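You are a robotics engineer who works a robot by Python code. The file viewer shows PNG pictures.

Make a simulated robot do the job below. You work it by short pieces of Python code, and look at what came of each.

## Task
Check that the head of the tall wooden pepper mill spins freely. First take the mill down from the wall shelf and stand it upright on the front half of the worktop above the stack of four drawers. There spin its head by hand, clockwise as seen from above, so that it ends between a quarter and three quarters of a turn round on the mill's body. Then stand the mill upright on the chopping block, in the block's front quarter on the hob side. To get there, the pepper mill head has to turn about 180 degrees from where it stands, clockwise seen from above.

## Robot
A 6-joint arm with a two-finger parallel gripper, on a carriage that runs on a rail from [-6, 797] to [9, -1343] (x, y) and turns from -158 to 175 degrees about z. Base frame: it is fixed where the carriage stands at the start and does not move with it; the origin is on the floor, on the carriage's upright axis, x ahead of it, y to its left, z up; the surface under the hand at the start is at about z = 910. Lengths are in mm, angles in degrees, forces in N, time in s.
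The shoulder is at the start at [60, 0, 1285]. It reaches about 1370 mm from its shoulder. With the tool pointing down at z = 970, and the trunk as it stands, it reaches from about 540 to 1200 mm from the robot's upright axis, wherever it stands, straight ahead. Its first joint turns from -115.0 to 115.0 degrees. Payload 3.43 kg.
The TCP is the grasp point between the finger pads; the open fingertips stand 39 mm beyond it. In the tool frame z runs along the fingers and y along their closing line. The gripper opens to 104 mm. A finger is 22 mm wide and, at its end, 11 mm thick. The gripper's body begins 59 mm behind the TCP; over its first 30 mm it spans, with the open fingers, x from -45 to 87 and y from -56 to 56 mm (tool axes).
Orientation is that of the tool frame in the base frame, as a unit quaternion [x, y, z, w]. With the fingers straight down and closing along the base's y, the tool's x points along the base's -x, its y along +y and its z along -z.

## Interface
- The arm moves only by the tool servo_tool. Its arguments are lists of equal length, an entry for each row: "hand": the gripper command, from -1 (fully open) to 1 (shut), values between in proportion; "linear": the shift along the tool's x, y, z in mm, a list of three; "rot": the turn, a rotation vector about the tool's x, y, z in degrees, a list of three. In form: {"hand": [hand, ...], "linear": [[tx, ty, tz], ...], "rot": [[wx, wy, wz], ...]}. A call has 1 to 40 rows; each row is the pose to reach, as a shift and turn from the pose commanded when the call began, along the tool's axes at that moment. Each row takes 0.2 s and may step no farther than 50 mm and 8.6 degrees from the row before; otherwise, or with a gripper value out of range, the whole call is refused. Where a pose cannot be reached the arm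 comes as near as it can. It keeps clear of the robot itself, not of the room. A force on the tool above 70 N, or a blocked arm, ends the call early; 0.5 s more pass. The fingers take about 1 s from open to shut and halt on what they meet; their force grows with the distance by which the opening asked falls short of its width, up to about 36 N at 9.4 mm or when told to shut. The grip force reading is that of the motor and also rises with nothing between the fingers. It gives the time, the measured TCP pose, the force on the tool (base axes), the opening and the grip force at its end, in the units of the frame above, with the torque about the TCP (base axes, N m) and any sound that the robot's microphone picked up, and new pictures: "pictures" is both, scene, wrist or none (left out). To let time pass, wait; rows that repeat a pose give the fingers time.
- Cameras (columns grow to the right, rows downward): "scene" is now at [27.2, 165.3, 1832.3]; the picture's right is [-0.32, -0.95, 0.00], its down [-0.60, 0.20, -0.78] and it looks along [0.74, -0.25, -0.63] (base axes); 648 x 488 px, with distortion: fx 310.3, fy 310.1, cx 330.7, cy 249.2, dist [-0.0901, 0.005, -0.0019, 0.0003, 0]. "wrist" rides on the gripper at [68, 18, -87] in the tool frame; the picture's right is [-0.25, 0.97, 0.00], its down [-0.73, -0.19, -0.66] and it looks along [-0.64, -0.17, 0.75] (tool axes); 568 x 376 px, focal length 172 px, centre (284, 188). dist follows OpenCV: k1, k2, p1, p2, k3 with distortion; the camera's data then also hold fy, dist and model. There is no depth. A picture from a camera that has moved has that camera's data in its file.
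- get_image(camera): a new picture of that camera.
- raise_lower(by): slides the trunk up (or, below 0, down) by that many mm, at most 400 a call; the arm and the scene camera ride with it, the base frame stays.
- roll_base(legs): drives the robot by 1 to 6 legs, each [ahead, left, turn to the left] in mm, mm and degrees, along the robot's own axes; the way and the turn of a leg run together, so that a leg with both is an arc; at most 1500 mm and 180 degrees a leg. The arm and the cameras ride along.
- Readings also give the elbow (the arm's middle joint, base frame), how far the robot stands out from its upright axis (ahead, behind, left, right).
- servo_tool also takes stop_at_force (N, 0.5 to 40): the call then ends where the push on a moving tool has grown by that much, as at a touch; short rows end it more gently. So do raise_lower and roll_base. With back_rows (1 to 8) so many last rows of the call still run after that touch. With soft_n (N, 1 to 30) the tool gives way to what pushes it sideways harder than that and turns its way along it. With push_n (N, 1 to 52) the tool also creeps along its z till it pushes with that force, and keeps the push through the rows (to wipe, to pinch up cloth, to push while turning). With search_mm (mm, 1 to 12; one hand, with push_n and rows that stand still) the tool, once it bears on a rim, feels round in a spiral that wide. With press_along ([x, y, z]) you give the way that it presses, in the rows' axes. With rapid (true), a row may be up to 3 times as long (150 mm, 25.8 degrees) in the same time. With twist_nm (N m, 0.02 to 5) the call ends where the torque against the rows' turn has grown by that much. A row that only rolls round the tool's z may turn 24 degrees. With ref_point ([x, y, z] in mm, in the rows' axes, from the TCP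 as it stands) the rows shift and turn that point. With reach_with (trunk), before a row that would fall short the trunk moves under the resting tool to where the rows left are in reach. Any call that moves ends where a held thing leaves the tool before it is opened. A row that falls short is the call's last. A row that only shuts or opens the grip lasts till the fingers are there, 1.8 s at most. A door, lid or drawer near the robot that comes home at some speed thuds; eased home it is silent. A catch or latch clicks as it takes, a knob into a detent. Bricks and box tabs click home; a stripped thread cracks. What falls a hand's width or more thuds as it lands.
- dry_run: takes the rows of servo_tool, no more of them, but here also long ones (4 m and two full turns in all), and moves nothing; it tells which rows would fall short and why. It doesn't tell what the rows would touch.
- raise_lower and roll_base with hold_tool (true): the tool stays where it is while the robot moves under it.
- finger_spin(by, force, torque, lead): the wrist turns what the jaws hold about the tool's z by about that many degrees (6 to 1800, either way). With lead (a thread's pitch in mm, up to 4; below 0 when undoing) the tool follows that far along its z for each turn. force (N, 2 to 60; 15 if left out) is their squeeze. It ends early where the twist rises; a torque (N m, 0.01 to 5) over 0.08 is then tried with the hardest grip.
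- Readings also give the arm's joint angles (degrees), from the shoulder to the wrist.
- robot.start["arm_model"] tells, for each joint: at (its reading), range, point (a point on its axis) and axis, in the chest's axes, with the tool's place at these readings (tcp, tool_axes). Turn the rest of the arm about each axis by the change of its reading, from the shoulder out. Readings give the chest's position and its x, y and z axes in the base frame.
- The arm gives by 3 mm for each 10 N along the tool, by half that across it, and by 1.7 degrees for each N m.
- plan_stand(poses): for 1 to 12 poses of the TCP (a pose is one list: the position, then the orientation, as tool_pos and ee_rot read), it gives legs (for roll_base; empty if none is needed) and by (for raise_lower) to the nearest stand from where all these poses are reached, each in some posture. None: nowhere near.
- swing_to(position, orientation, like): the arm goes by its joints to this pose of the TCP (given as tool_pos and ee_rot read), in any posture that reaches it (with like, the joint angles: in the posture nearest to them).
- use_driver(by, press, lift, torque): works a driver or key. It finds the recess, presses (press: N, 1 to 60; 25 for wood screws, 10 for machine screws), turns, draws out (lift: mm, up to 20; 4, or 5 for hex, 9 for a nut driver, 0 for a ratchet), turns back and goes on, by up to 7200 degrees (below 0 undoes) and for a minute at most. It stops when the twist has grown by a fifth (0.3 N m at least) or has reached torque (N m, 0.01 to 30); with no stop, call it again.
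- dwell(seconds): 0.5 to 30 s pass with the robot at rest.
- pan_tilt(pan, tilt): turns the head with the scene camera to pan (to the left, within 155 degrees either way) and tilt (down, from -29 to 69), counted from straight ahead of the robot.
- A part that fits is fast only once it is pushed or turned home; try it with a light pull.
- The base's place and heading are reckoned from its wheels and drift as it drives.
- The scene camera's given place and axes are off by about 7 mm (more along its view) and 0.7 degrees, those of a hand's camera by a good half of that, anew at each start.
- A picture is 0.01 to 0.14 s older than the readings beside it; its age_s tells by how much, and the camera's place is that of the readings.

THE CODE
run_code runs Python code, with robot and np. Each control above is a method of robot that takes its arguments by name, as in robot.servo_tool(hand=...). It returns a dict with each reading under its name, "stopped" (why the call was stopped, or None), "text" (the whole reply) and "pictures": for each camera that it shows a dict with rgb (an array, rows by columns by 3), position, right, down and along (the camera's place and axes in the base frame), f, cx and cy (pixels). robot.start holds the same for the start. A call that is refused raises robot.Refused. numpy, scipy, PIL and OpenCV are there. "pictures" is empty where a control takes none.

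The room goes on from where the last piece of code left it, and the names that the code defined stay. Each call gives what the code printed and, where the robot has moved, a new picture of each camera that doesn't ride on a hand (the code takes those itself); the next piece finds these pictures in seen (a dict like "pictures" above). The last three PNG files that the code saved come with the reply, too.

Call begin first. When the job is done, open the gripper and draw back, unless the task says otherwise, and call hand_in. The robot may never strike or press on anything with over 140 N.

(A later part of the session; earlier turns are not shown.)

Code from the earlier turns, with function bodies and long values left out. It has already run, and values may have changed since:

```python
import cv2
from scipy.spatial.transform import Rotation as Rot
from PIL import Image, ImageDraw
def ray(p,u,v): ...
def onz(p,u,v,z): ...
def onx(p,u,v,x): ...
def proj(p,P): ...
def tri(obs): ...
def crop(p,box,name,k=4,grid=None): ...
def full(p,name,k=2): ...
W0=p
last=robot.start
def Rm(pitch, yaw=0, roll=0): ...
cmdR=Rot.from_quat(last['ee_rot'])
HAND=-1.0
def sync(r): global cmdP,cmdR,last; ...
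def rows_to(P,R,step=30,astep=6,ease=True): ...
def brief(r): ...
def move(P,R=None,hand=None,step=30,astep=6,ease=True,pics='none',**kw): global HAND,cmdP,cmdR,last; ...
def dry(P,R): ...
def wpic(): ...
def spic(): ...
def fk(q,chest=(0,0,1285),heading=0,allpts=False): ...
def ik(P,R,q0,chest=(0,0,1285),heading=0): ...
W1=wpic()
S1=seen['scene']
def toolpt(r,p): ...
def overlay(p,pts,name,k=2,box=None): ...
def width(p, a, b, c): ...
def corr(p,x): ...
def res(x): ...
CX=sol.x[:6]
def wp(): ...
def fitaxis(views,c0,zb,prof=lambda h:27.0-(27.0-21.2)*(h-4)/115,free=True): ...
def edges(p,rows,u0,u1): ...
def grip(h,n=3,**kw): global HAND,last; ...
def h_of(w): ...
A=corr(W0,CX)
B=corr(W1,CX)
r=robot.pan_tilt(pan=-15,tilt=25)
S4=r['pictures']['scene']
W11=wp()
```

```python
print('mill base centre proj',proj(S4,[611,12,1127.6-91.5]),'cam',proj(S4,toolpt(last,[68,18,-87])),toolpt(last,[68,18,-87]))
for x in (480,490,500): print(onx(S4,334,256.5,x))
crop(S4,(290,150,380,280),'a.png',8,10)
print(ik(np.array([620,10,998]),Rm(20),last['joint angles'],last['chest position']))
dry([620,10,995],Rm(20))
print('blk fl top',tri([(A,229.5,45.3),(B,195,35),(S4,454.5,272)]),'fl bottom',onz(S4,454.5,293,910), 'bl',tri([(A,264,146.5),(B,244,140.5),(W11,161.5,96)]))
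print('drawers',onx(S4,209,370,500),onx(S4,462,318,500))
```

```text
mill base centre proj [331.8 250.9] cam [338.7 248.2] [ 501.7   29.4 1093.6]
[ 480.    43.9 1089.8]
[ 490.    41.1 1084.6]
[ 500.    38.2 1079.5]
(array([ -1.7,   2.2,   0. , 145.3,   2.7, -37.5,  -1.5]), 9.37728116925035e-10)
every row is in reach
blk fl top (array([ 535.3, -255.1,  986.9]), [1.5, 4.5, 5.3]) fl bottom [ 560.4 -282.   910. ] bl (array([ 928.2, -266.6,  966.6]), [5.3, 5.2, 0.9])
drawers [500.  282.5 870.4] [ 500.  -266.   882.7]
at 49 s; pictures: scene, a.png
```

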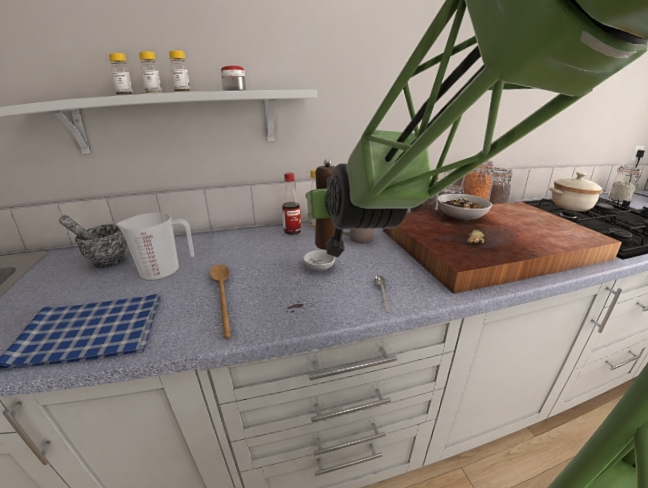

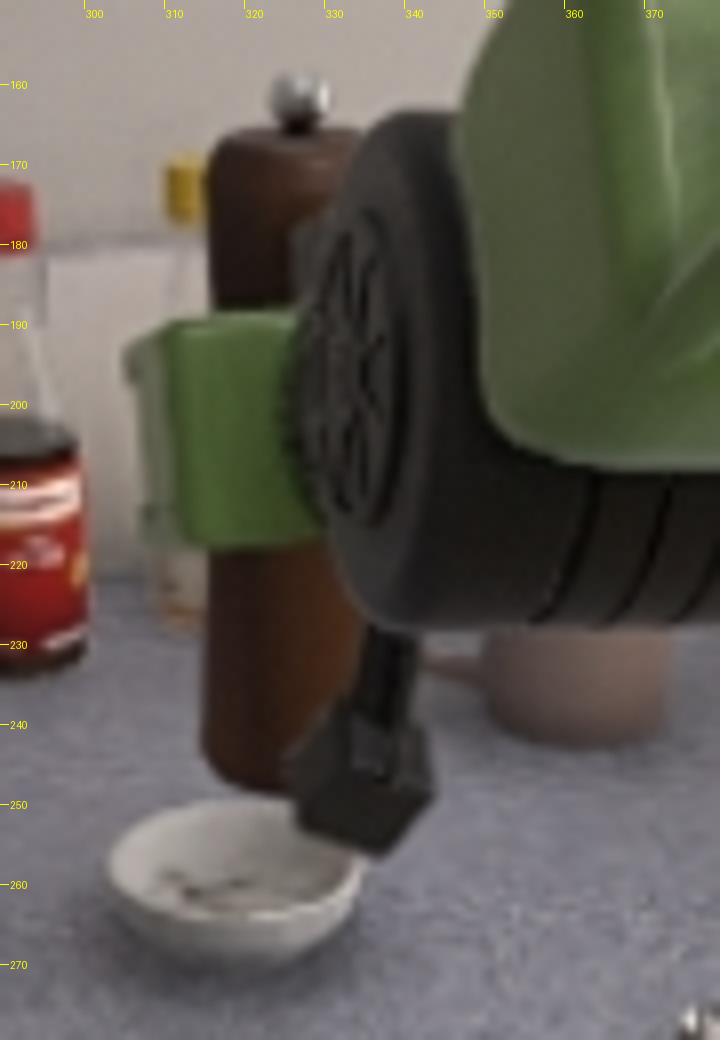

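```python
move([618,10,1025],Rm(20),step=20)
r=move([618,10,990],Rm(20),step=2,ease=False,stop_at_force=3)
r=robot.dwell(seconds=1); brief(r)
W12=wp(); full(W12,'b.png'); S5=spic(); crop(S5,(260,200,420,340),'a.png',6,10)
```

```text
t 51.3 pos [618.4, 10.0, 1024.3] q [0.003, 0.82, -0.001, 0.573] F [-0.6, -0.4, -1.6] T [-0.04, 0.03, 0.0] w 48.3 gf 35.3 
   j [-1.8, -0.3, 0.0, 143.4, 3.5, -33.0, -2.2] chest [-0.2, -0.9, 746.8] stopped None
   | joints allow a turn about the tool's z of: [170.0, -170.0]
t 54.7 pos [618.7, 11.2, 999.7] q [0.003, 0.819, -0.002, 0.574] F [0.0, -0.3, -0.2] T [0.01, -0.08, 0.03] w 48.3 gf 35.1 
   j [-1.8, 1.9, 0.0, 145.5, 3.2, -37.4, -1.7] chest [-0.2, -0.9, 746.7] stopped stopped in row 15: the force on the tool changed by as much as was asked; the commanded pose now lies on the row's line, as far along as the tool got
   | joints allow a turn about the tool's z of: [170.0, -170.0]
   | stopped in row 15: the force on the tool changed by as much as was asked; the commanded pose now lies on the row's line, as far along as the tool got
t 55.7 pos [618.2, 11.0, 1000.8] q [0.003, 0.819, -0.001, 0.574] F [1.0, -0.4, -0.2] T [-0.02, -0.04, -0.01] w 48.3 gf 35.0 
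   j [-1.8, 1.9, 0.0, 145.5, 3.2, -37.4, -1.8] chest [-0.2, -0.9, 746.7] stopped None
   | mean force: [0.35, -0.31, 0.07]
at 56 s; pictures: scene, b.png, a.png
```

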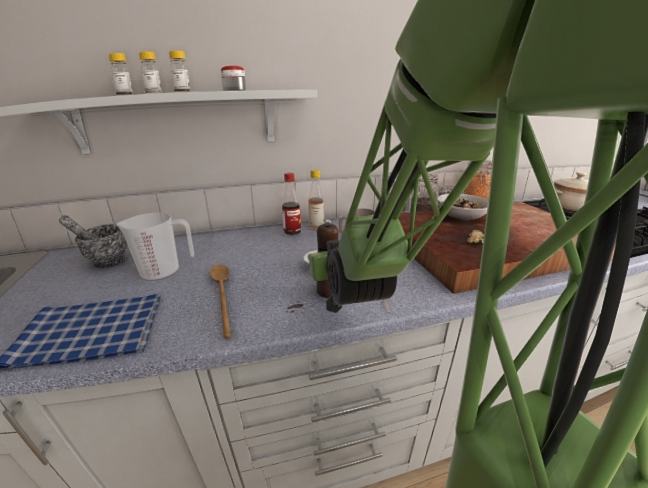

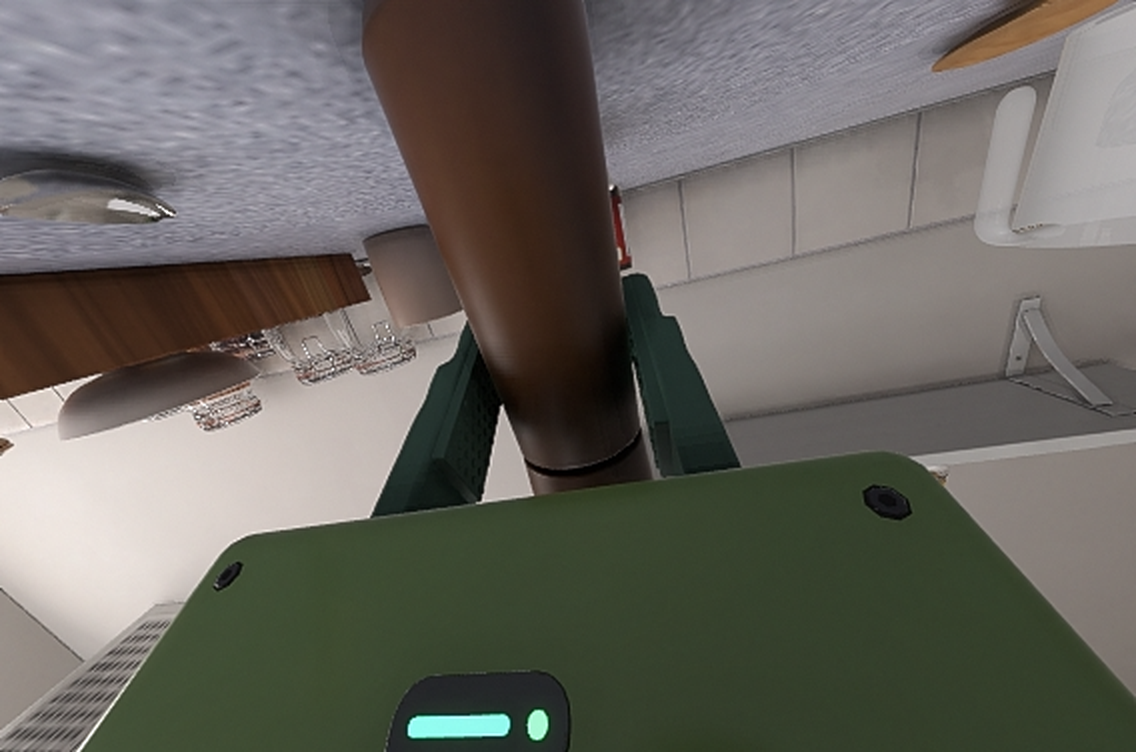

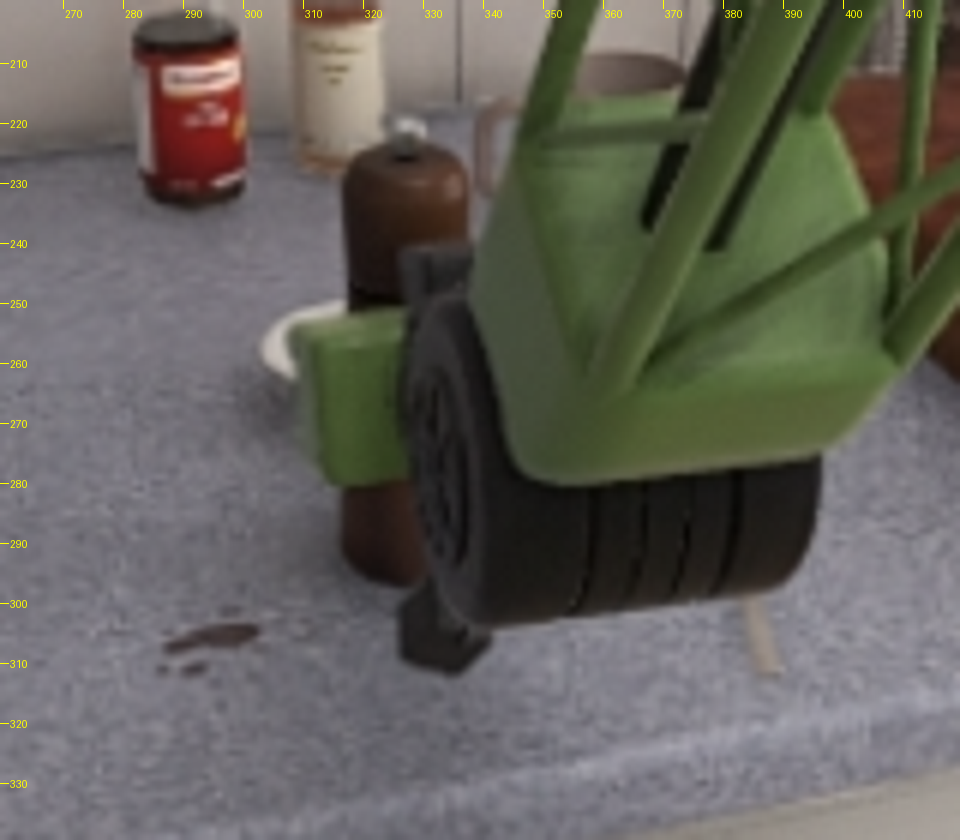

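```python
sync(last)
grip(h_of(54),4); grip(-1,3)
W13=wp(); E=edges(W13,range(105,205,8),190,340); print(E); print(fitaxis([(W13,E)],[622,11],909.3,free=False))
dry([560,10,1085],Rm(20))
move([560,10,1085],Rm(20),step=15)
W14=wp(); full(W14,'a.png')
```

```text
t 57.1 pos [618.1, 11.0, 1000.7] q [0.003, 0.819, -0.002, 0.574] F [0.6, 0.5, -0.8] T [0.0, 0.0, 0.01] w 53.4 gf 0.1 
   j [-1.8, 1.9, 0.0, 145.5, 3.2, -37.4, -1.8] chest [-0.2, -0.9, 746.7] stopped None
   | mean force: [0.22, -0.01, 0.17]
   | joints allow a turn about the tool's z of: [170.0, -170.0]
t 58.4 pos [618.1, 11.0, 1000.7] q [0.003, 0.819, -0.002, 0.574] F [-0.1, 0.4, -0.7] T [-0.05, -0.01, -0.02] w 103.9 gf 0.0 
   j [-1.8, 1.9, 0.0, 145.5, 3.2, -37.4, -1.8] chest [-0.2, -0.9, 746.7] stopped None
   | mean force: [0.27, 0.07, 0.1]
   | joints allow a turn about the tool's z of: [170.0, -170.0]
code12:16: RuntimeWarning: invalid value encountered in scalar divide
  w=np.abs(g[i-1:i+2]); return round(float(u0+i+(w@[-1,0,1])/w.sum()),2)
[(105, 211.65, 303.73), (113, 202.03, 310.37), (121, 191.0, 311.94), (129, nan, 308.33), (137, 191.5, 309.63), (145, 229.05, 310.6), (153, 232.07, 311.71), (161, 234.32, 312.75), (169, 237.54, 312.88), (177, 240.63, 314.86), (185, 243.96, 315.93), (193, 247.29, 316.96), (201, 250.63, 317.98)]
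Traceback (most recent call last):
  File "code21", line 4, in <module>
    W13=wp(); E=edges(W13,range(105,205,8),190,340); print(E); print(fitaxis([(W13,E)],[622,11],909.3,free=False))
                                                                     ~~~~~~~^^^^^^^^^^^^^^^^^^^^^^^^^^^^^^^^^^^^^
  File "code11", line 24, in fitaxis
    s=least_squares(res,np.r_[c0,0,0],loss='soft_l1',f_scale=.3); return s.x,np.std(s.fun)
ValueError: Residuals are not finite in the initial point.
at 58 s; pictures: scene
```

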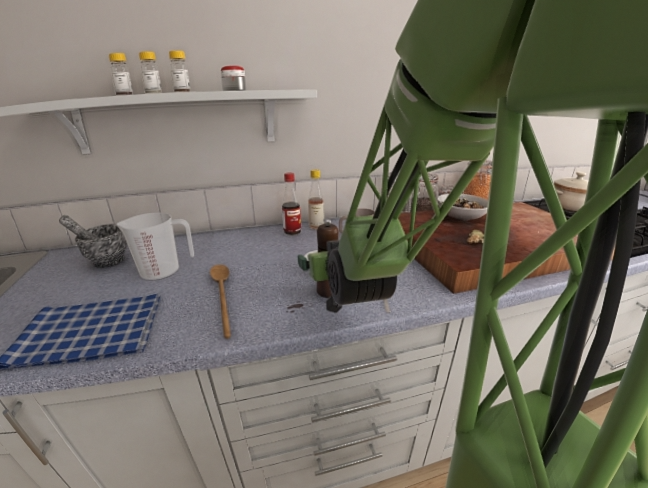

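```python
E=[e for e in E if e[0]>=145 and e[0]!=169]; print(fitaxis([(W13,E)],[622,11],909.3,free=False))
d=dry([575,10,1090],Rm(20))
if 'every row' in d['text']:
    move([575,10,1090],Rm(20),step=15)
    W14=wp(); full(W14,'a.png')
```

```text
(array([621.4,  11.2,  -0. ,   0. ]), np.float64(0.21816233787462377))
would fall short: row 3 (row 3: the arm would meet the robot's body; short by 11.0 mm and 0.0 degrees; the last pose is in reach with the trunk moved by 50.0 mm; with reach_with the robot looks for a place from which the rows are in reach)
at 58 s; pictures: scene
```

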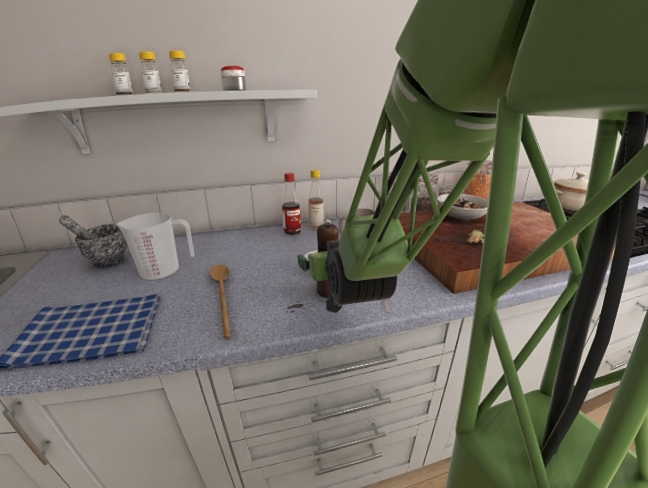

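```python
d=dry([592,10,1050],Rm(20))
assert 'every row' in d['text']
move([592,10,1050],Rm(20),step=15)
W14=wp(); full(W14,'a.png')
r=robot.raise_lower(by=150); brief(r); sync(r)
move([620,0,1200],Rm(20))
dry([620,0,1190],Rm(90))
```

```text
every row is in reach
t 60.1 pos [589.6, 8.9, 1051.5] q [-0.001, 0.819, 0.002, 0.574] F [0.3, 0.6, -0.5] T [-0.01, 0.0, -0.02] w 103.9 gf 0.0 
   j [-1.4, -4.6, 0.0, 143.3, 2.2, -28.7, -1.5] chest [-0.2, -0.9, 746.7] stopped None
   | joints allow a turn about the tool's z of: [170.0, -170.0]
t 62.5 pos [591.7, 8.8, 1201.0] q [-0.002, 0.819, 0.002, 0.574] F [-0.3, 0.7, 0.7] T [0.02, 0.0, -0.03] w 103.9 gf 0.0 
   j [-1.4, -4.6, 0.0, 143.3, 2.2, -28.6, -1.5] chest [-0.2, 0.1, 896.4] stopped None
t 63.4 pos [618.3, 0.9, 1200.6] q [-0.001, 0.82, -0.004, 0.573] F [-0.1, 0.0, 0.5] T [0.01, -0.02, -0.04] w 103.9 gf 0.1 
   j [-0.4, -2.3, 0.0, 141.0, 1.5, -28.6, -1.5] chest [-0.4, 0.1, 896.4] stopped None
   | joints allow a turn about the tool's z of: [170.0, -170.0]
every row is in reach
at 63 s; pictures: scene, a.png
```

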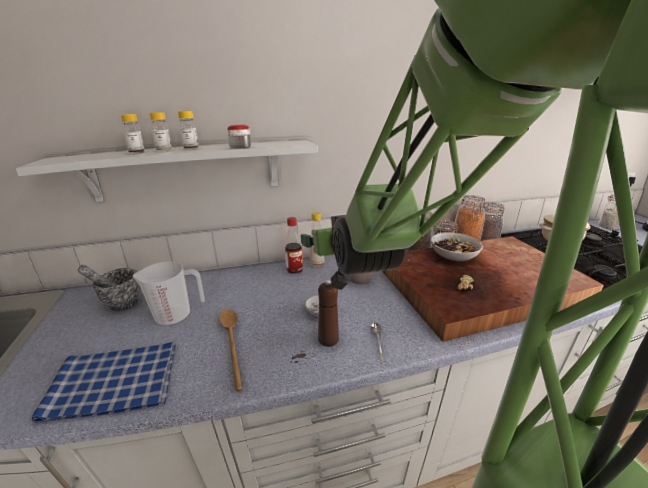

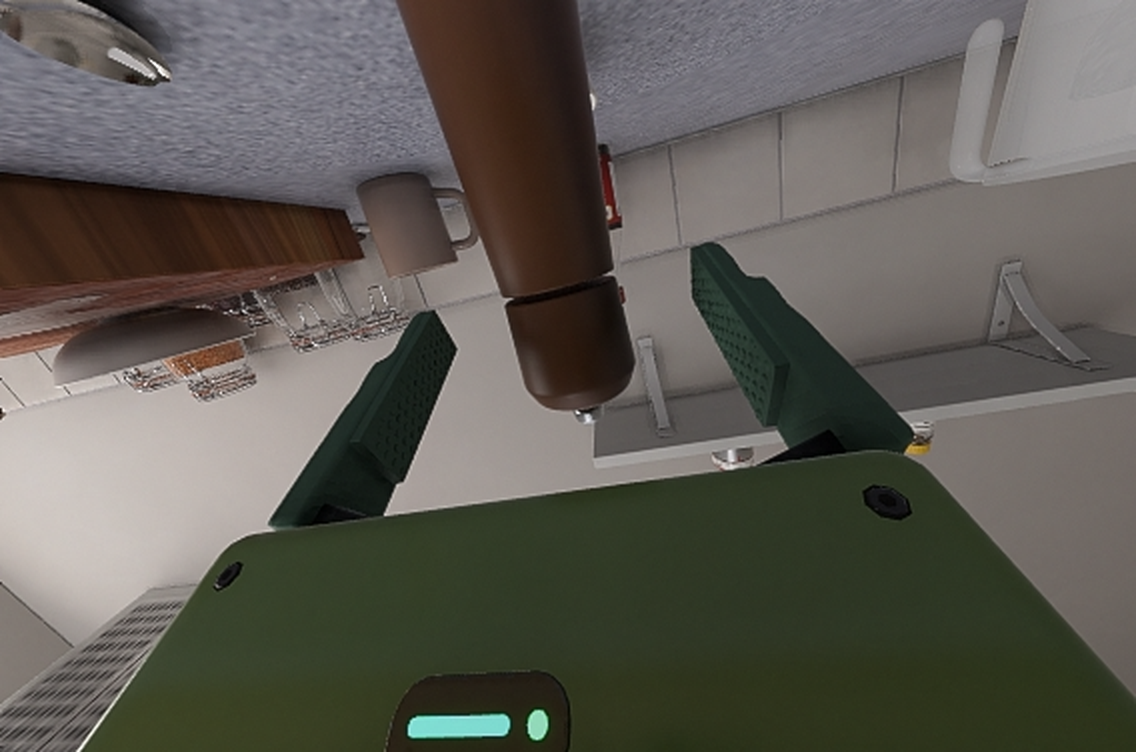

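```python
move([620,0,1190],Rm(90))
W15=wp()
move([621.4,11.2,1165],Rm(90,0,-90),astep=8)
W16=wp(); full(W16,'a.png')
def enh(p,box,name,k=5,s1=1.0,s2=7,gain=900):
    im=p['rgb'].astype(float)[...,0]+p['rgb'].astype(float)[...,1]
    L=np.log(im+4); h=cv2.GaussianBlur(L,(0,0),s1)-cv2.GaussianBlur(L,(0,0),s2)
    o=np.clip(128+gain*h,0,255).astype(np.uint8)[box[1]:box[3],box[0]:box[2]]
    Image.fromarray(o).resize((o.shape[1]*k,o.shape[0]*k),Image.BICUBIC).save(name)
enh(W14,(190,0,330,220),'b.png',4,0.8,3,2500)
full(W15,'c.png')
```

```text
t 67.7 pos [618.3, -0.3, 1190.6] q [0.002, 1.0, -0.003, -0.002] F [-0.5, -0.3, -0.2] T [0.01, 0.01, 0.02] w 103.9 gf 0.1 
   j [-0.1, 7.0, 0.0, 110.4, -0.3, 62.8, 0.4] chest [-0.3, 0.1, 896.4] stopped None
   | joints allow a turn about the tool's z of: [170.0, -170.0]
t 71.5 pos [619.4, 11.3, 1167.1] q [-0.705, 0.709, -0.001, -0.004] F [0.1, -0.2, 0.2] T [-0.01, 0.01, -0.01] w 103.9 gf 0.1 
   j [-1.3, 8.0, 0.0, 112.6, -0.4, 59.7, -88.1] chest [-0.1, 0.1, 896.4] stopped None
   | joints allow a turn about the tool's z of: [260.0, -80.0]
at 72 s; pictures: scene, a.png, b.png, c.png
```

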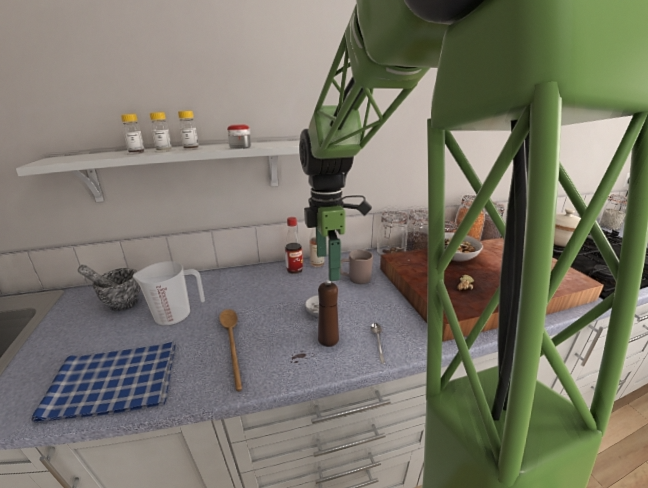

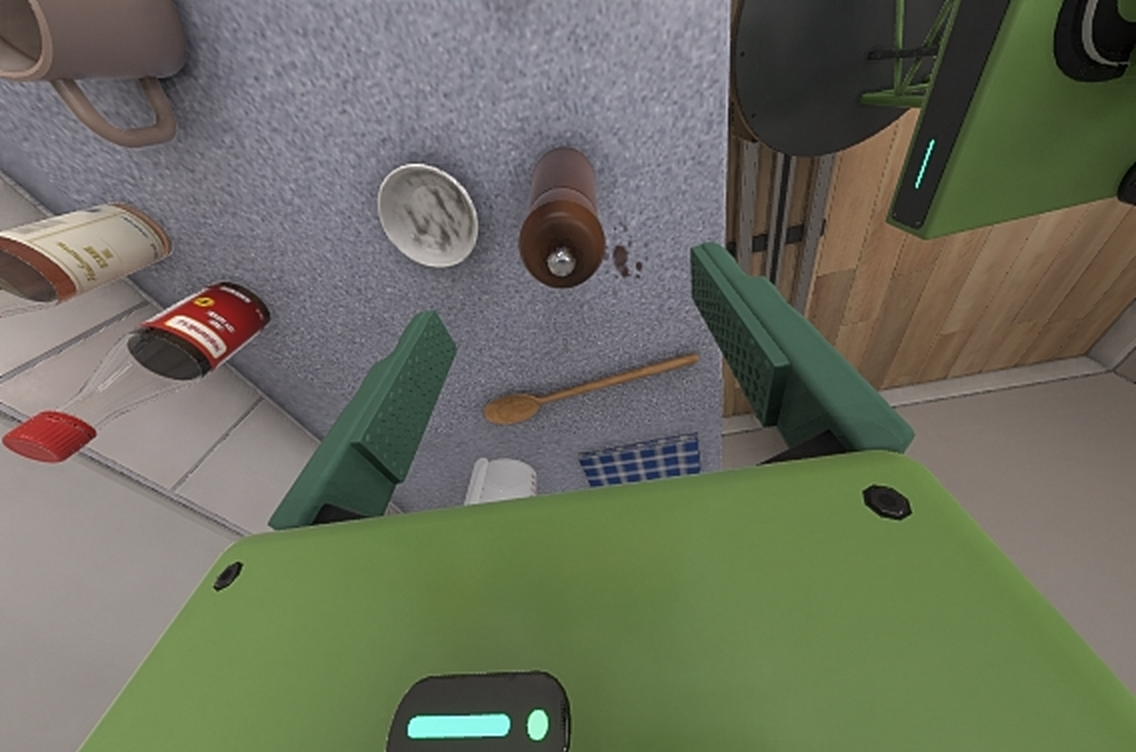

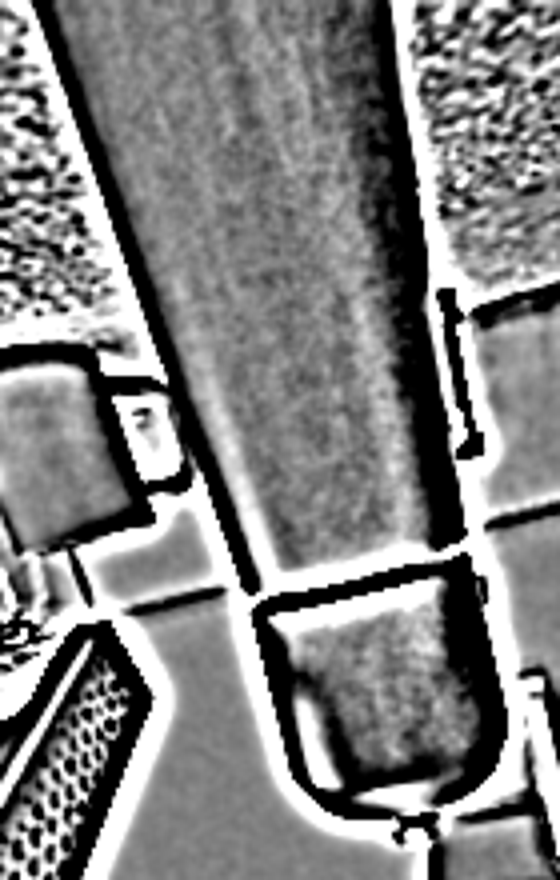

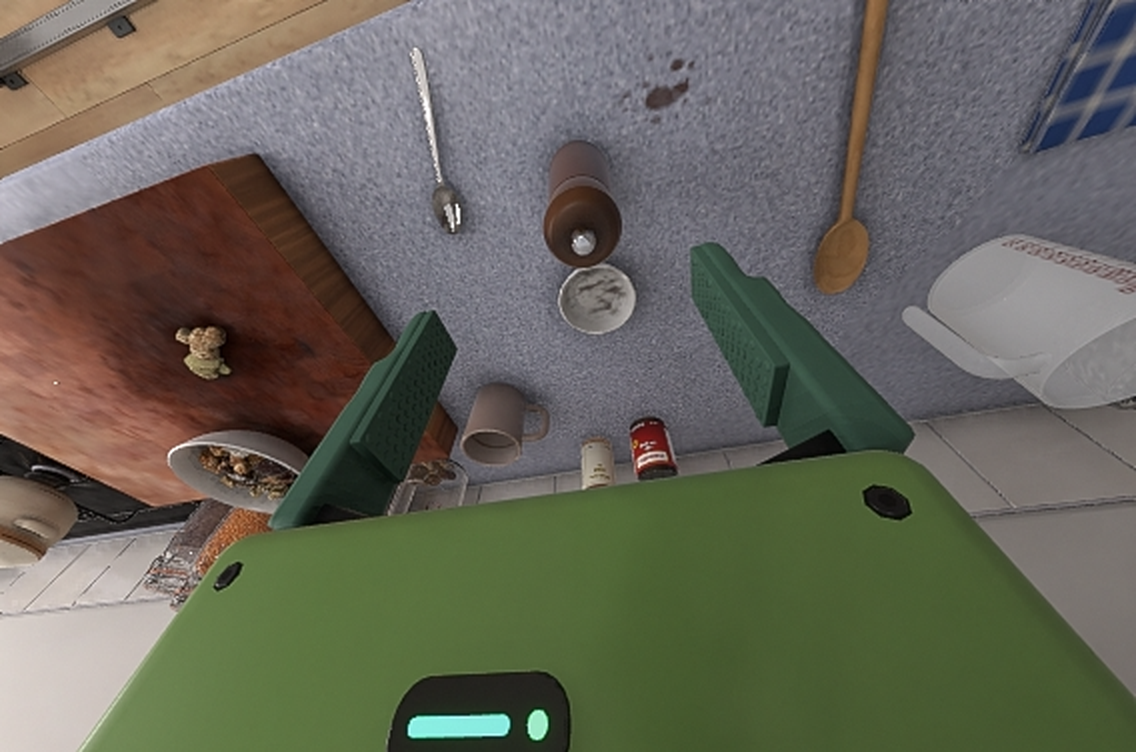

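```python
def roll(deg,n=None,**kw):
    global cmdR,last
    n=n or int(np.ceil(abs(deg)/15))
    r=robot.servo_tool(hand=[HAND]*n,linear=[[0,0,0]]*n,rot=[[0,0,float(deg*(i+1)/n)] for i in range(n)],**kw); last=r
    if r['stopped']: sync(r)
    else: cmdR=cmdR*Rot.from_euler('z',deg,degrees=True)
    brief(r); return r
sync(last)
move([621.4,11.2,1140],Rm(90,0,-90))
Wa=wp(); ra=last
roll(90); Wb=wp(); rb=last
roll(90); Wc=wp(); rc=last
ims=[Image.fromarray(p['rgb']).crop((245,90,325,180)).resize((400,450),Image.BICUBIC) for p in (Wa,Wb,Wc)]
im=Image.new('RGB',(1200,450))
for i,(p,x) in enumerate(zip((Wa,Wb,Wc),ims)):
    d=ImageDraw.Draw(x); u,v=(proj(p,[621.4,11.2,909.3+175])-[245,90]+.5)*5; d.ellipse([u-3,v-3,u+3,v+3],fill=(255,0,0)); print(proj(p,[621.4,11.2,909.3+175]))
    im.paste(x,(400*i,0))
im.save('a.png')
```

```text
t 72.4 pos [622.8, 11.6, 1139.7] q [0.708, -0.706, -0.002, 0.001] F [0.2, 0.1, 0.4] T [0.02, 0.02, -0.02] w 103.9 gf 0.1 
   j [-1.2, 9.1, 0.0, 114.7, 0.1, 56.3, -89.0] chest [-0.3, 0.1, 896.4] stopped None
   | joints allow a turn about the tool's z of: [260.0, -80.0]
t 74.1 pos [621.4, 12.0, 1139.4] q [0.0, 1.0, 0.0, 0.001] F [-0.1, 0.2, 0.4] T [0.06, 0.0, -0.02] w 103.9 gf 0.1 
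   j [-1.2, 9.1, 0.0, 114.9, 0.1, 56.0, 1.1] chest [-0.2, 0.1, 896.4] stopped None
   | joints allow a turn about the tool's z of: [170.0, -170.0]
t 75.9 pos [621.2, 12.1, 1139.4] q [0.708, 0.706, 0.003, 0.0] F [-0.7, -0.3, -0.1] T [-0.01, 0.01, -0.02] w 103.9 gf 0.1 
   j [-1.1, 9.0, 0.0, 115.0, 0.2, 55.7, 91.1] chest [-0.2, 0.1, 896.4] stopped None
   | joints allow a turn about the tool's z of: [80.0, -260.0]
[282.9 141.8]
[280.2 142.7]
[277.8 144.9]
at 76 s; pictures: scene, a.png
```

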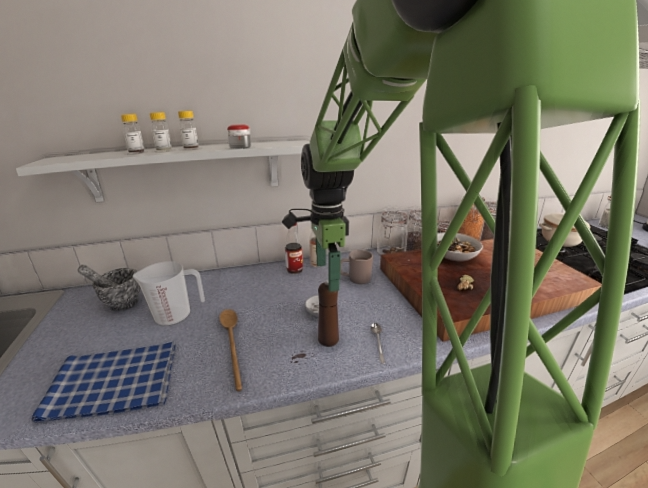

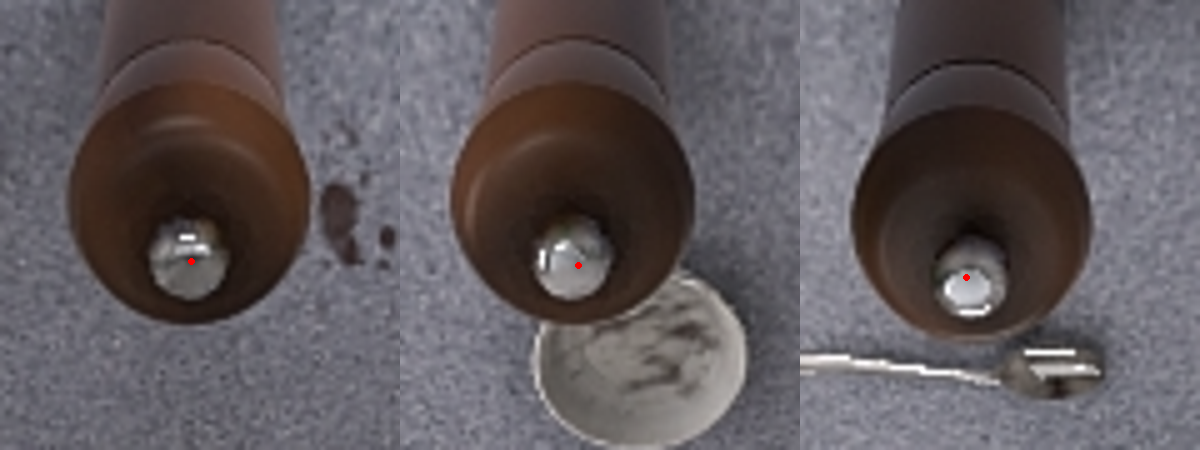

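```python
K,e=tri([(Wa,282.3,141.2),(Wb,279.2,141.0),(Wc,278.6,144.8)]); print(K,e)
roll(-180,12)
sync(last)
move([K[0],K[1],1100],Rm(90,0,-90),step=20)
sync(last)
move([K[0],K[1],1078],Rm(90,0,-90),step=10,stop_at_force=5)
grip(h_of(58),3)
Wd=wp(); S6=spic(); crop(S6,(280,230,380,360),'b.png',7,10)
overlay(Wd,[K,toolpt(last,[0,0,1078-K[2]])],'a.png',4,(180,80,400,270))
```

```text
[ 621.5   10.7 1082.6] [0.8, 1.0, 0.5]
t 78.7 pos [621.1, 12.4, 1139.2] q [0.708, -0.706, -0.001, 0.0] F [0.8, 0.2, -0.2] T [-0.03, 0.0, -0.02] w 103.9 gf 0.1 
   j [-1.2, 9.1, 0.0, 114.9, 0.2, 56.1, -89.1] chest [-0.2, 0.1, 896.4] stopped None
   | joints allow a turn about the tool's z of: [260.0, -80.0]
t 79.8 pos [622.2, 8.2, 1097.8] q [-0.706, 0.708, 0.001, 0.0] F [0.0, 0.0, -0.3] T [-0.01, 0.0, -0.03] w 103.9 gf 0.1 
   j [-0.8, 10.9, 0.0, 118.1, 0.2, 51.1, -89.1] chest [-0.3, 0.1, 896.4] stopped None
   | joints allow a turn about the tool's z of: [260.0, -80.0]
t 81.1 pos [620.9, 10.8, 1079.8] q [-0.707, 0.707, -0.003, 0.004] F [0.8, -1.3, 1.0] T [0.03, 0.0, -0.02] w 103.9 gf 0.0 
   j [-1.2, 11.6, 0.0, 119.9, 0.0, 48.1, -88.7] chest [-0.3, 0.1, 896.4] stopped None
   | joints allow a turn about the tool's z of: [260.0, -80.0]
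t 82.4 pos [621.0, 10.7, 1079.7] q [-0.707, 0.707, -0.003, 0.004] F [0.4, 0.3, 0.2] T [0.01, 0.01, 0.01] w 58.0 gf 0.0 
   j [-1.2, 11.6, 0.0, 119.9, 0.0, 48.0, -88.7] chest [-0.2, 0.1, 896.4] stopped None
   | mean force: [-0.01, -0.21, 0.25]
   | joints allow a turn about the tool's z of: [260.0, -80.0]
at 82 s; pictures: scene, b.png, a.png
```

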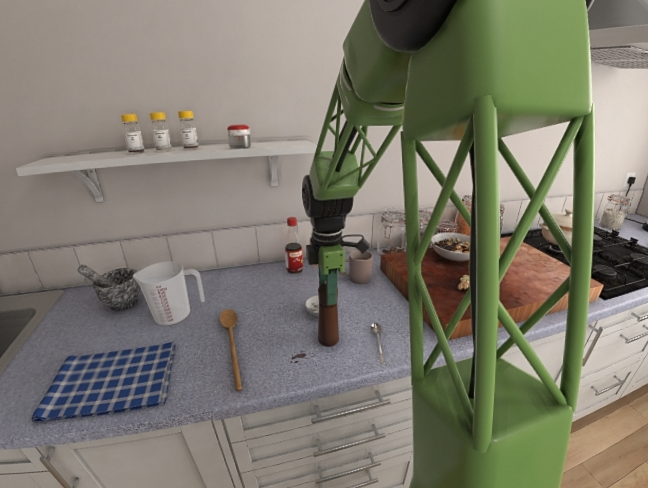

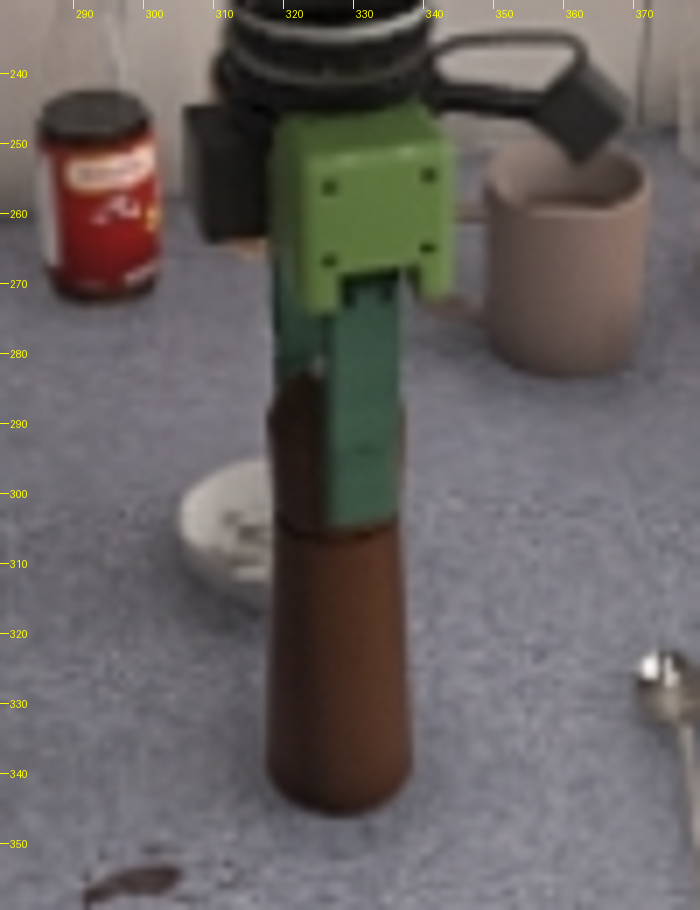

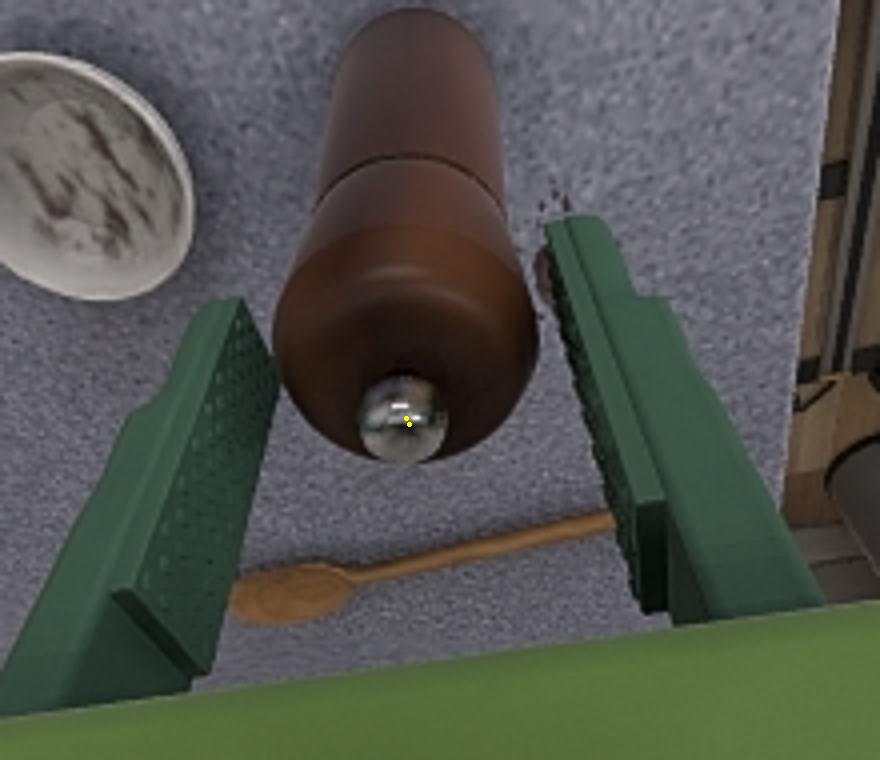

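```python
grip(h_of(46),3)
grip(h_of(34),4)
r=robot.servo_tool(hand=[HAND]*8,linear=[[0,0,0]]*8,rot=[[0,0,0]]*8,push_n=10); brief(r); sync(r)
r=robot.dwell(seconds=1); brief(r)
We=wp(); crop(We,(180,80,400,270),'a.png',4); re=last
```

```text
t 83.4 pos [621.0, 10.7, 1079.6] q [-0.707, 0.707, -0.003, 0.004] F [0.5, 0.1, -0.3] T [0.01, -0.06, 0.01] w 47.5 gf 5.4 
   j [-1.2, 11.6, 0.0, 119.9, 0.0, 48.0, -88.7] chest [-0.2, 0.1, 896.4] stopped None
   | mean force: [-0.3, 0.18, -0.18]
   | joints allow a turn about the tool's z of: [260.0, -80.0]
t 84.6 pos [620.9, 10.7, 1079.5] q [-0.707, 0.707, -0.003, 0.004] F [-0.2, 0.3, -0.3] T [0.01, -0.01, 0.02] w 47.5 gf 34.5 
   j [-1.2, 11.6, 0.0, 119.9, 0.0, 47.9, -88.7] chest [-0.2, 0.1, 896.4] stopped None
   | mean force: [-0.05, 0.12, -0.12]
   | joints allow a turn about the tool's z of: [260.0, -80.0]
t 86.4 pos [621.0, 11.0, 1079.2] q [-0.706, 0.708, -0.004, 0.004] F [-0.3, 0.3, 11.0] T [0.04, -0.09, 0.0] w 47.5 gf 34.6 
   j [-1.2, 11.6, 0.0, 120.1, 0.0, 47.6, -88.7] chest [-0.5, 0.1, 896.4] stopped None
   | mean force: [-1.22, 0.29, 9.56]
   | joints allow a turn about the tool's z of: [260.0, -80.0]
t 87.4 pos [621.0, 11.0, 1079.2] q [-0.706, 0.708, -0.004, 0.004] F [-0.4, 0.0, 10.4] T [0.02, -0.09, 0.0] w 47.5 gf 35.1 
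   j [-1.2, 11.6, 0.0, 120.1, 0.0, 47.6, -88.7] chest [-0.5, 0.1, 896.4] stopped None
   | mean force: [-1.2, 0.26, 10.55]
at 87 s; pictures: scene, a.png
```

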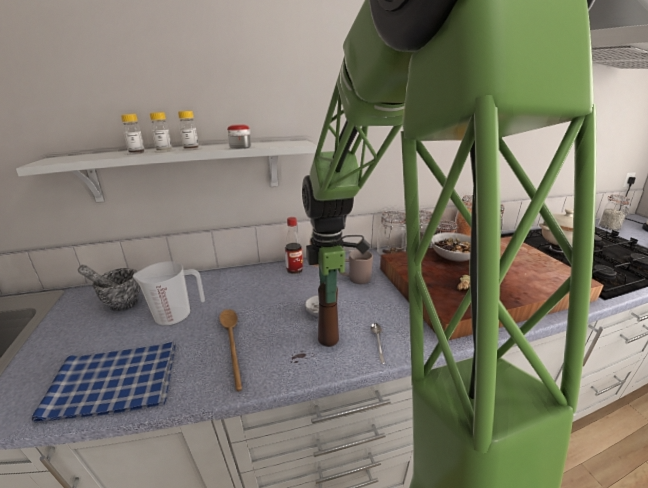

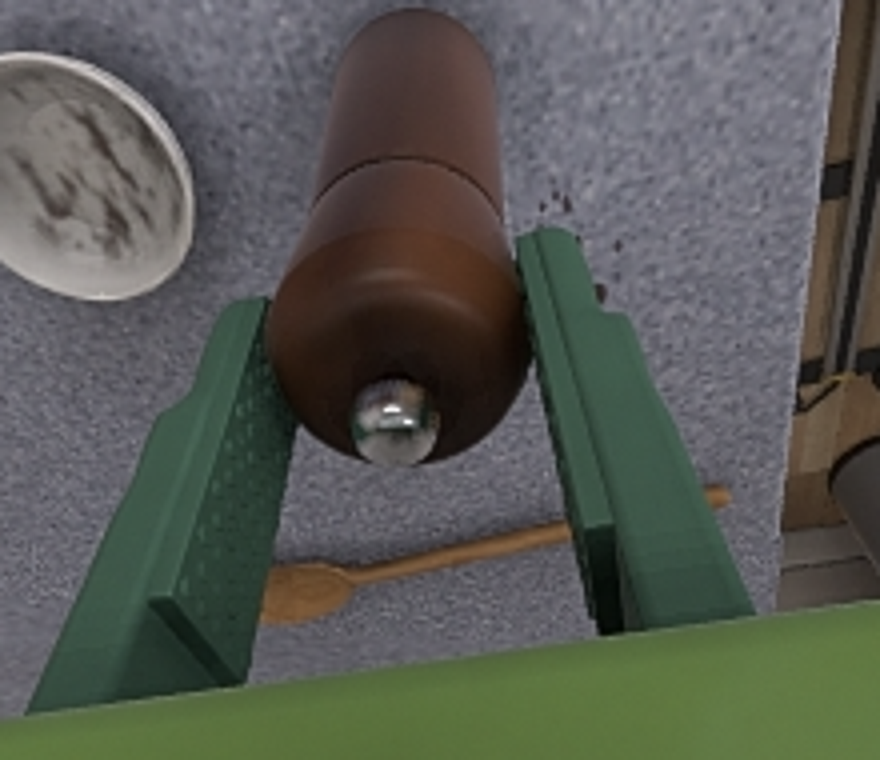

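```python
spin=[(0,We,re)]
def yaw_of(r):
    x=Rot.from_quat(r['ee_rot']).apply([1,0,0]); return np.degrees(np.arctan2(x[1],x[0]))
print('yaw0',yaw_of(re))
r=roll(30,6,twist_nm=0.1)
r=robot.dwell(seconds=0.6); brief(r); print(yaw_of(r))
p=wp(); spin.append((30,p,r)); crop(p,(180,80,400,270),'a.png',4)
```

```text
yaw0 -90.16207611697774
t 89.2 pos [622.2, 9.9, 1078.3] q [-0.499, 0.867, -0.004, 0.005] F [-0.6, -0.7, 10.5] T [-0.13, -0.16, -0.01] w 47.5 gf 35.1 
   j [-1.2, 11.6, 0.0, 119.9, -0.2, 47.8, -58.5] chest [-0.5, 0.0, 896.4] stopped None
   | joints allow a turn about the tool's z of: [230.0, -110.0]
t 89.8 pos [622.2, 10.0, 1078.2] q [-0.499, 0.867, -0.004, 0.005] F [-0.5, -0.2, 10.5] T [-0.2, -0.16, -0.04] w 47.5 gf 34.7 
   j [-1.2, 11.6, 0.0, 119.9, -0.2, 47.8, -58.5] chest [-0.4, 0.1, 896.4] stopped None
   | mean force: [-0.46, -0.49, 10.81]
-120.15343001403633
at 90 s; pictures: scene, a.png
```

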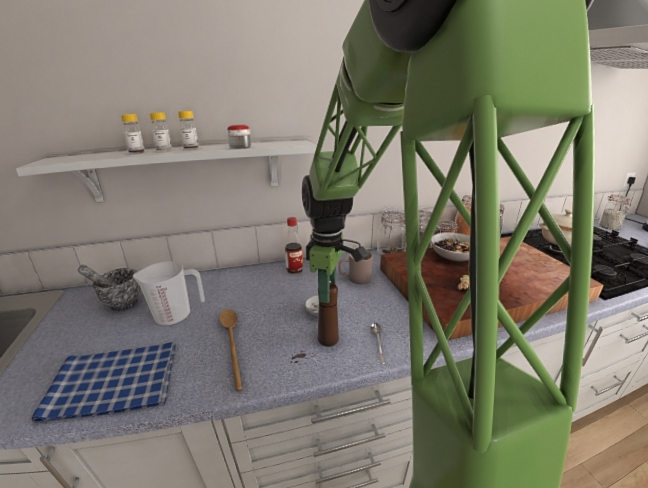

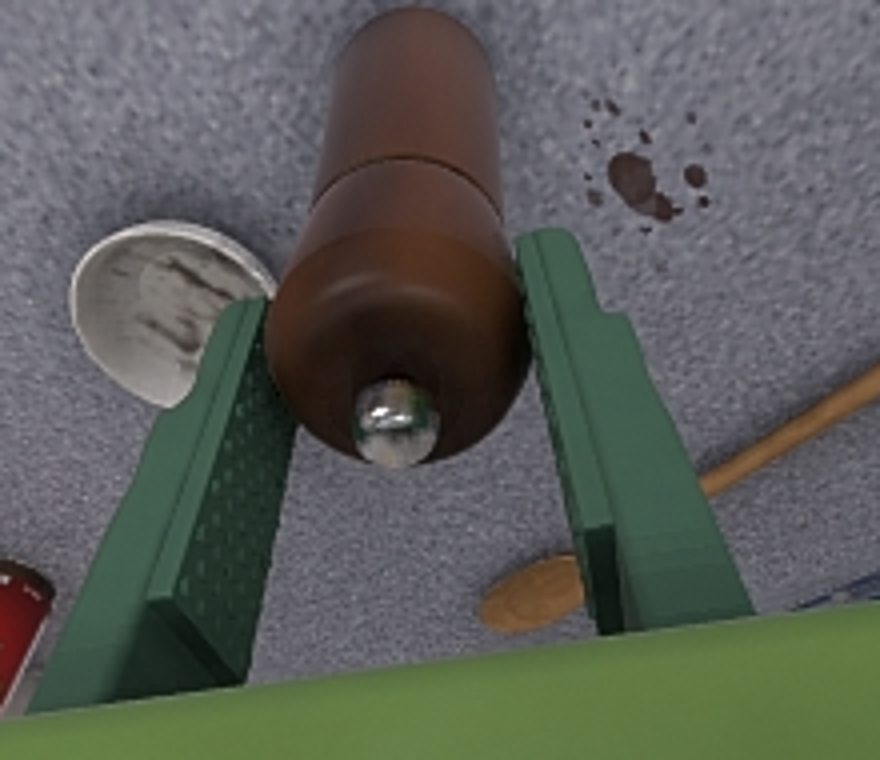

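```python
for a in (60,90,120,150,180):
    r=roll(30,6,twist_nm=0.1)
    if r['stopped']: break
    r=robot.dwell(seconds=0.5); last=r; print('   ',a,'yaw',round(yaw_of(r),1),r['wrist_force'],r['ft_torque'])
    p=wp(); spin.append((a,p,r))
    if np.hypot(*r['wrist_force'][:2])>5 or r['wrist_force'][2]<4: print('check'); break
im=Image.new('RGB',(4*300,2*390))
for i,(a,p,r) in enumerate(spin):
    im.paste(Image.fromarray(p['rgb']).crop((230,75,330,205)).resize((300,390),Image.BICUBIC),(300*(i%4),390*(i//4)))
im.save('a.png')
```

```text
t 91.3 pos [622.3, 10.2, 1078.2] q [-0.26, 0.966, -0.004, 0.005] F [-0.5, -0.3, 8.4] T [-0.24, -0.13, -0.01] w 47.5 gf 34.4 
   j [-1.4, 11.6, 0.0, 120.0, -0.6, 47.7, -28.5] chest [-0.4, 0.1, 896.4] stopped None
   | joints allow a turn about the tool's z of: [200.0, -140.0]
    60 yaw -150.0 [0.1, -0.2, 6.9] [-0.27, -0.16, 0.01]
t 93.4 pos [622.2, 10.2, 1078.1] q [0.0, 1.0, -0.006, 0.003] F [1.2, -1.6, 7.7] T [-0.38, -0.05, 0.06] w 47.5 gf 35.1 
   j [-1.4, 11.7, 0.0, 119.9, -0.9, 48.0, 2.1] chest [-0.5, 0.1, 896.4] stopped None
   | joints allow a turn about the tool's z of: [170.0, -170.0]
    90 yaw 179.9 [0.4, -1.1, 7.4] [-0.41, -0.01, 0.03]
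t 95.6 pos [621.9, 11.1, 1078.4] q [0.257, 0.966, -0.003, 0.002] F [-0.6, -1.1, 6.5] T [-0.34, 0.24, 0.03] w 47.5 gf 34.3 
   j [-1.2, 11.8, 0.0, 119.8, -0.6, 48.4, 31.4] chest [-0.4, 0.1, 896.4] stopped None
   | joints allow a turn about the tool's z of: [140.0, -200.0]
    120 yaw 150.0 [-0.3, -0.8, 7.6] [-0.37, 0.17, -0.01]
t 97.7 pos [622.0, 11.1, 1079.1] q [0.499, 0.867, -0.004, -0.001] F [-0.5, -1.4, 7.3] T [-0.17, 0.28, 0.02] w 47.5 gf 34.5 
   j [-1.3, 11.9, 0.0, 119.6, -0.4, 48.8, 61.4] chest [-0.4, 0.0, 896.4] stopped None
   | joints allow a turn about the tool's z of: [110.0, -230.0]
    150 yaw 120.2 [-1.8, -0.8, 8.1] [-0.18, 0.32, 0.0]
t 99.7 pos [621.9, 11.9, 1079.1] q [0.706, 0.708, -0.003, 0.0] F [-1.4, -1.3, 8.2] T [-0.02, 0.25, -0.02] w 47.5 gf 34.8 
   j [-1.3, 11.8, 0.0, 119.6, -0.3, 48.8, 91.3] chest [-0.4, 0.1, 896.4] stopped None
   | joints allow a turn about the tool's z of: [80.0, -260.0]
    180 yaw 90.2 [-1.1, -0.4, 8.2] [-0.03, 0.24, 0.03]
at 100 s; pictures: scene, a.png
```

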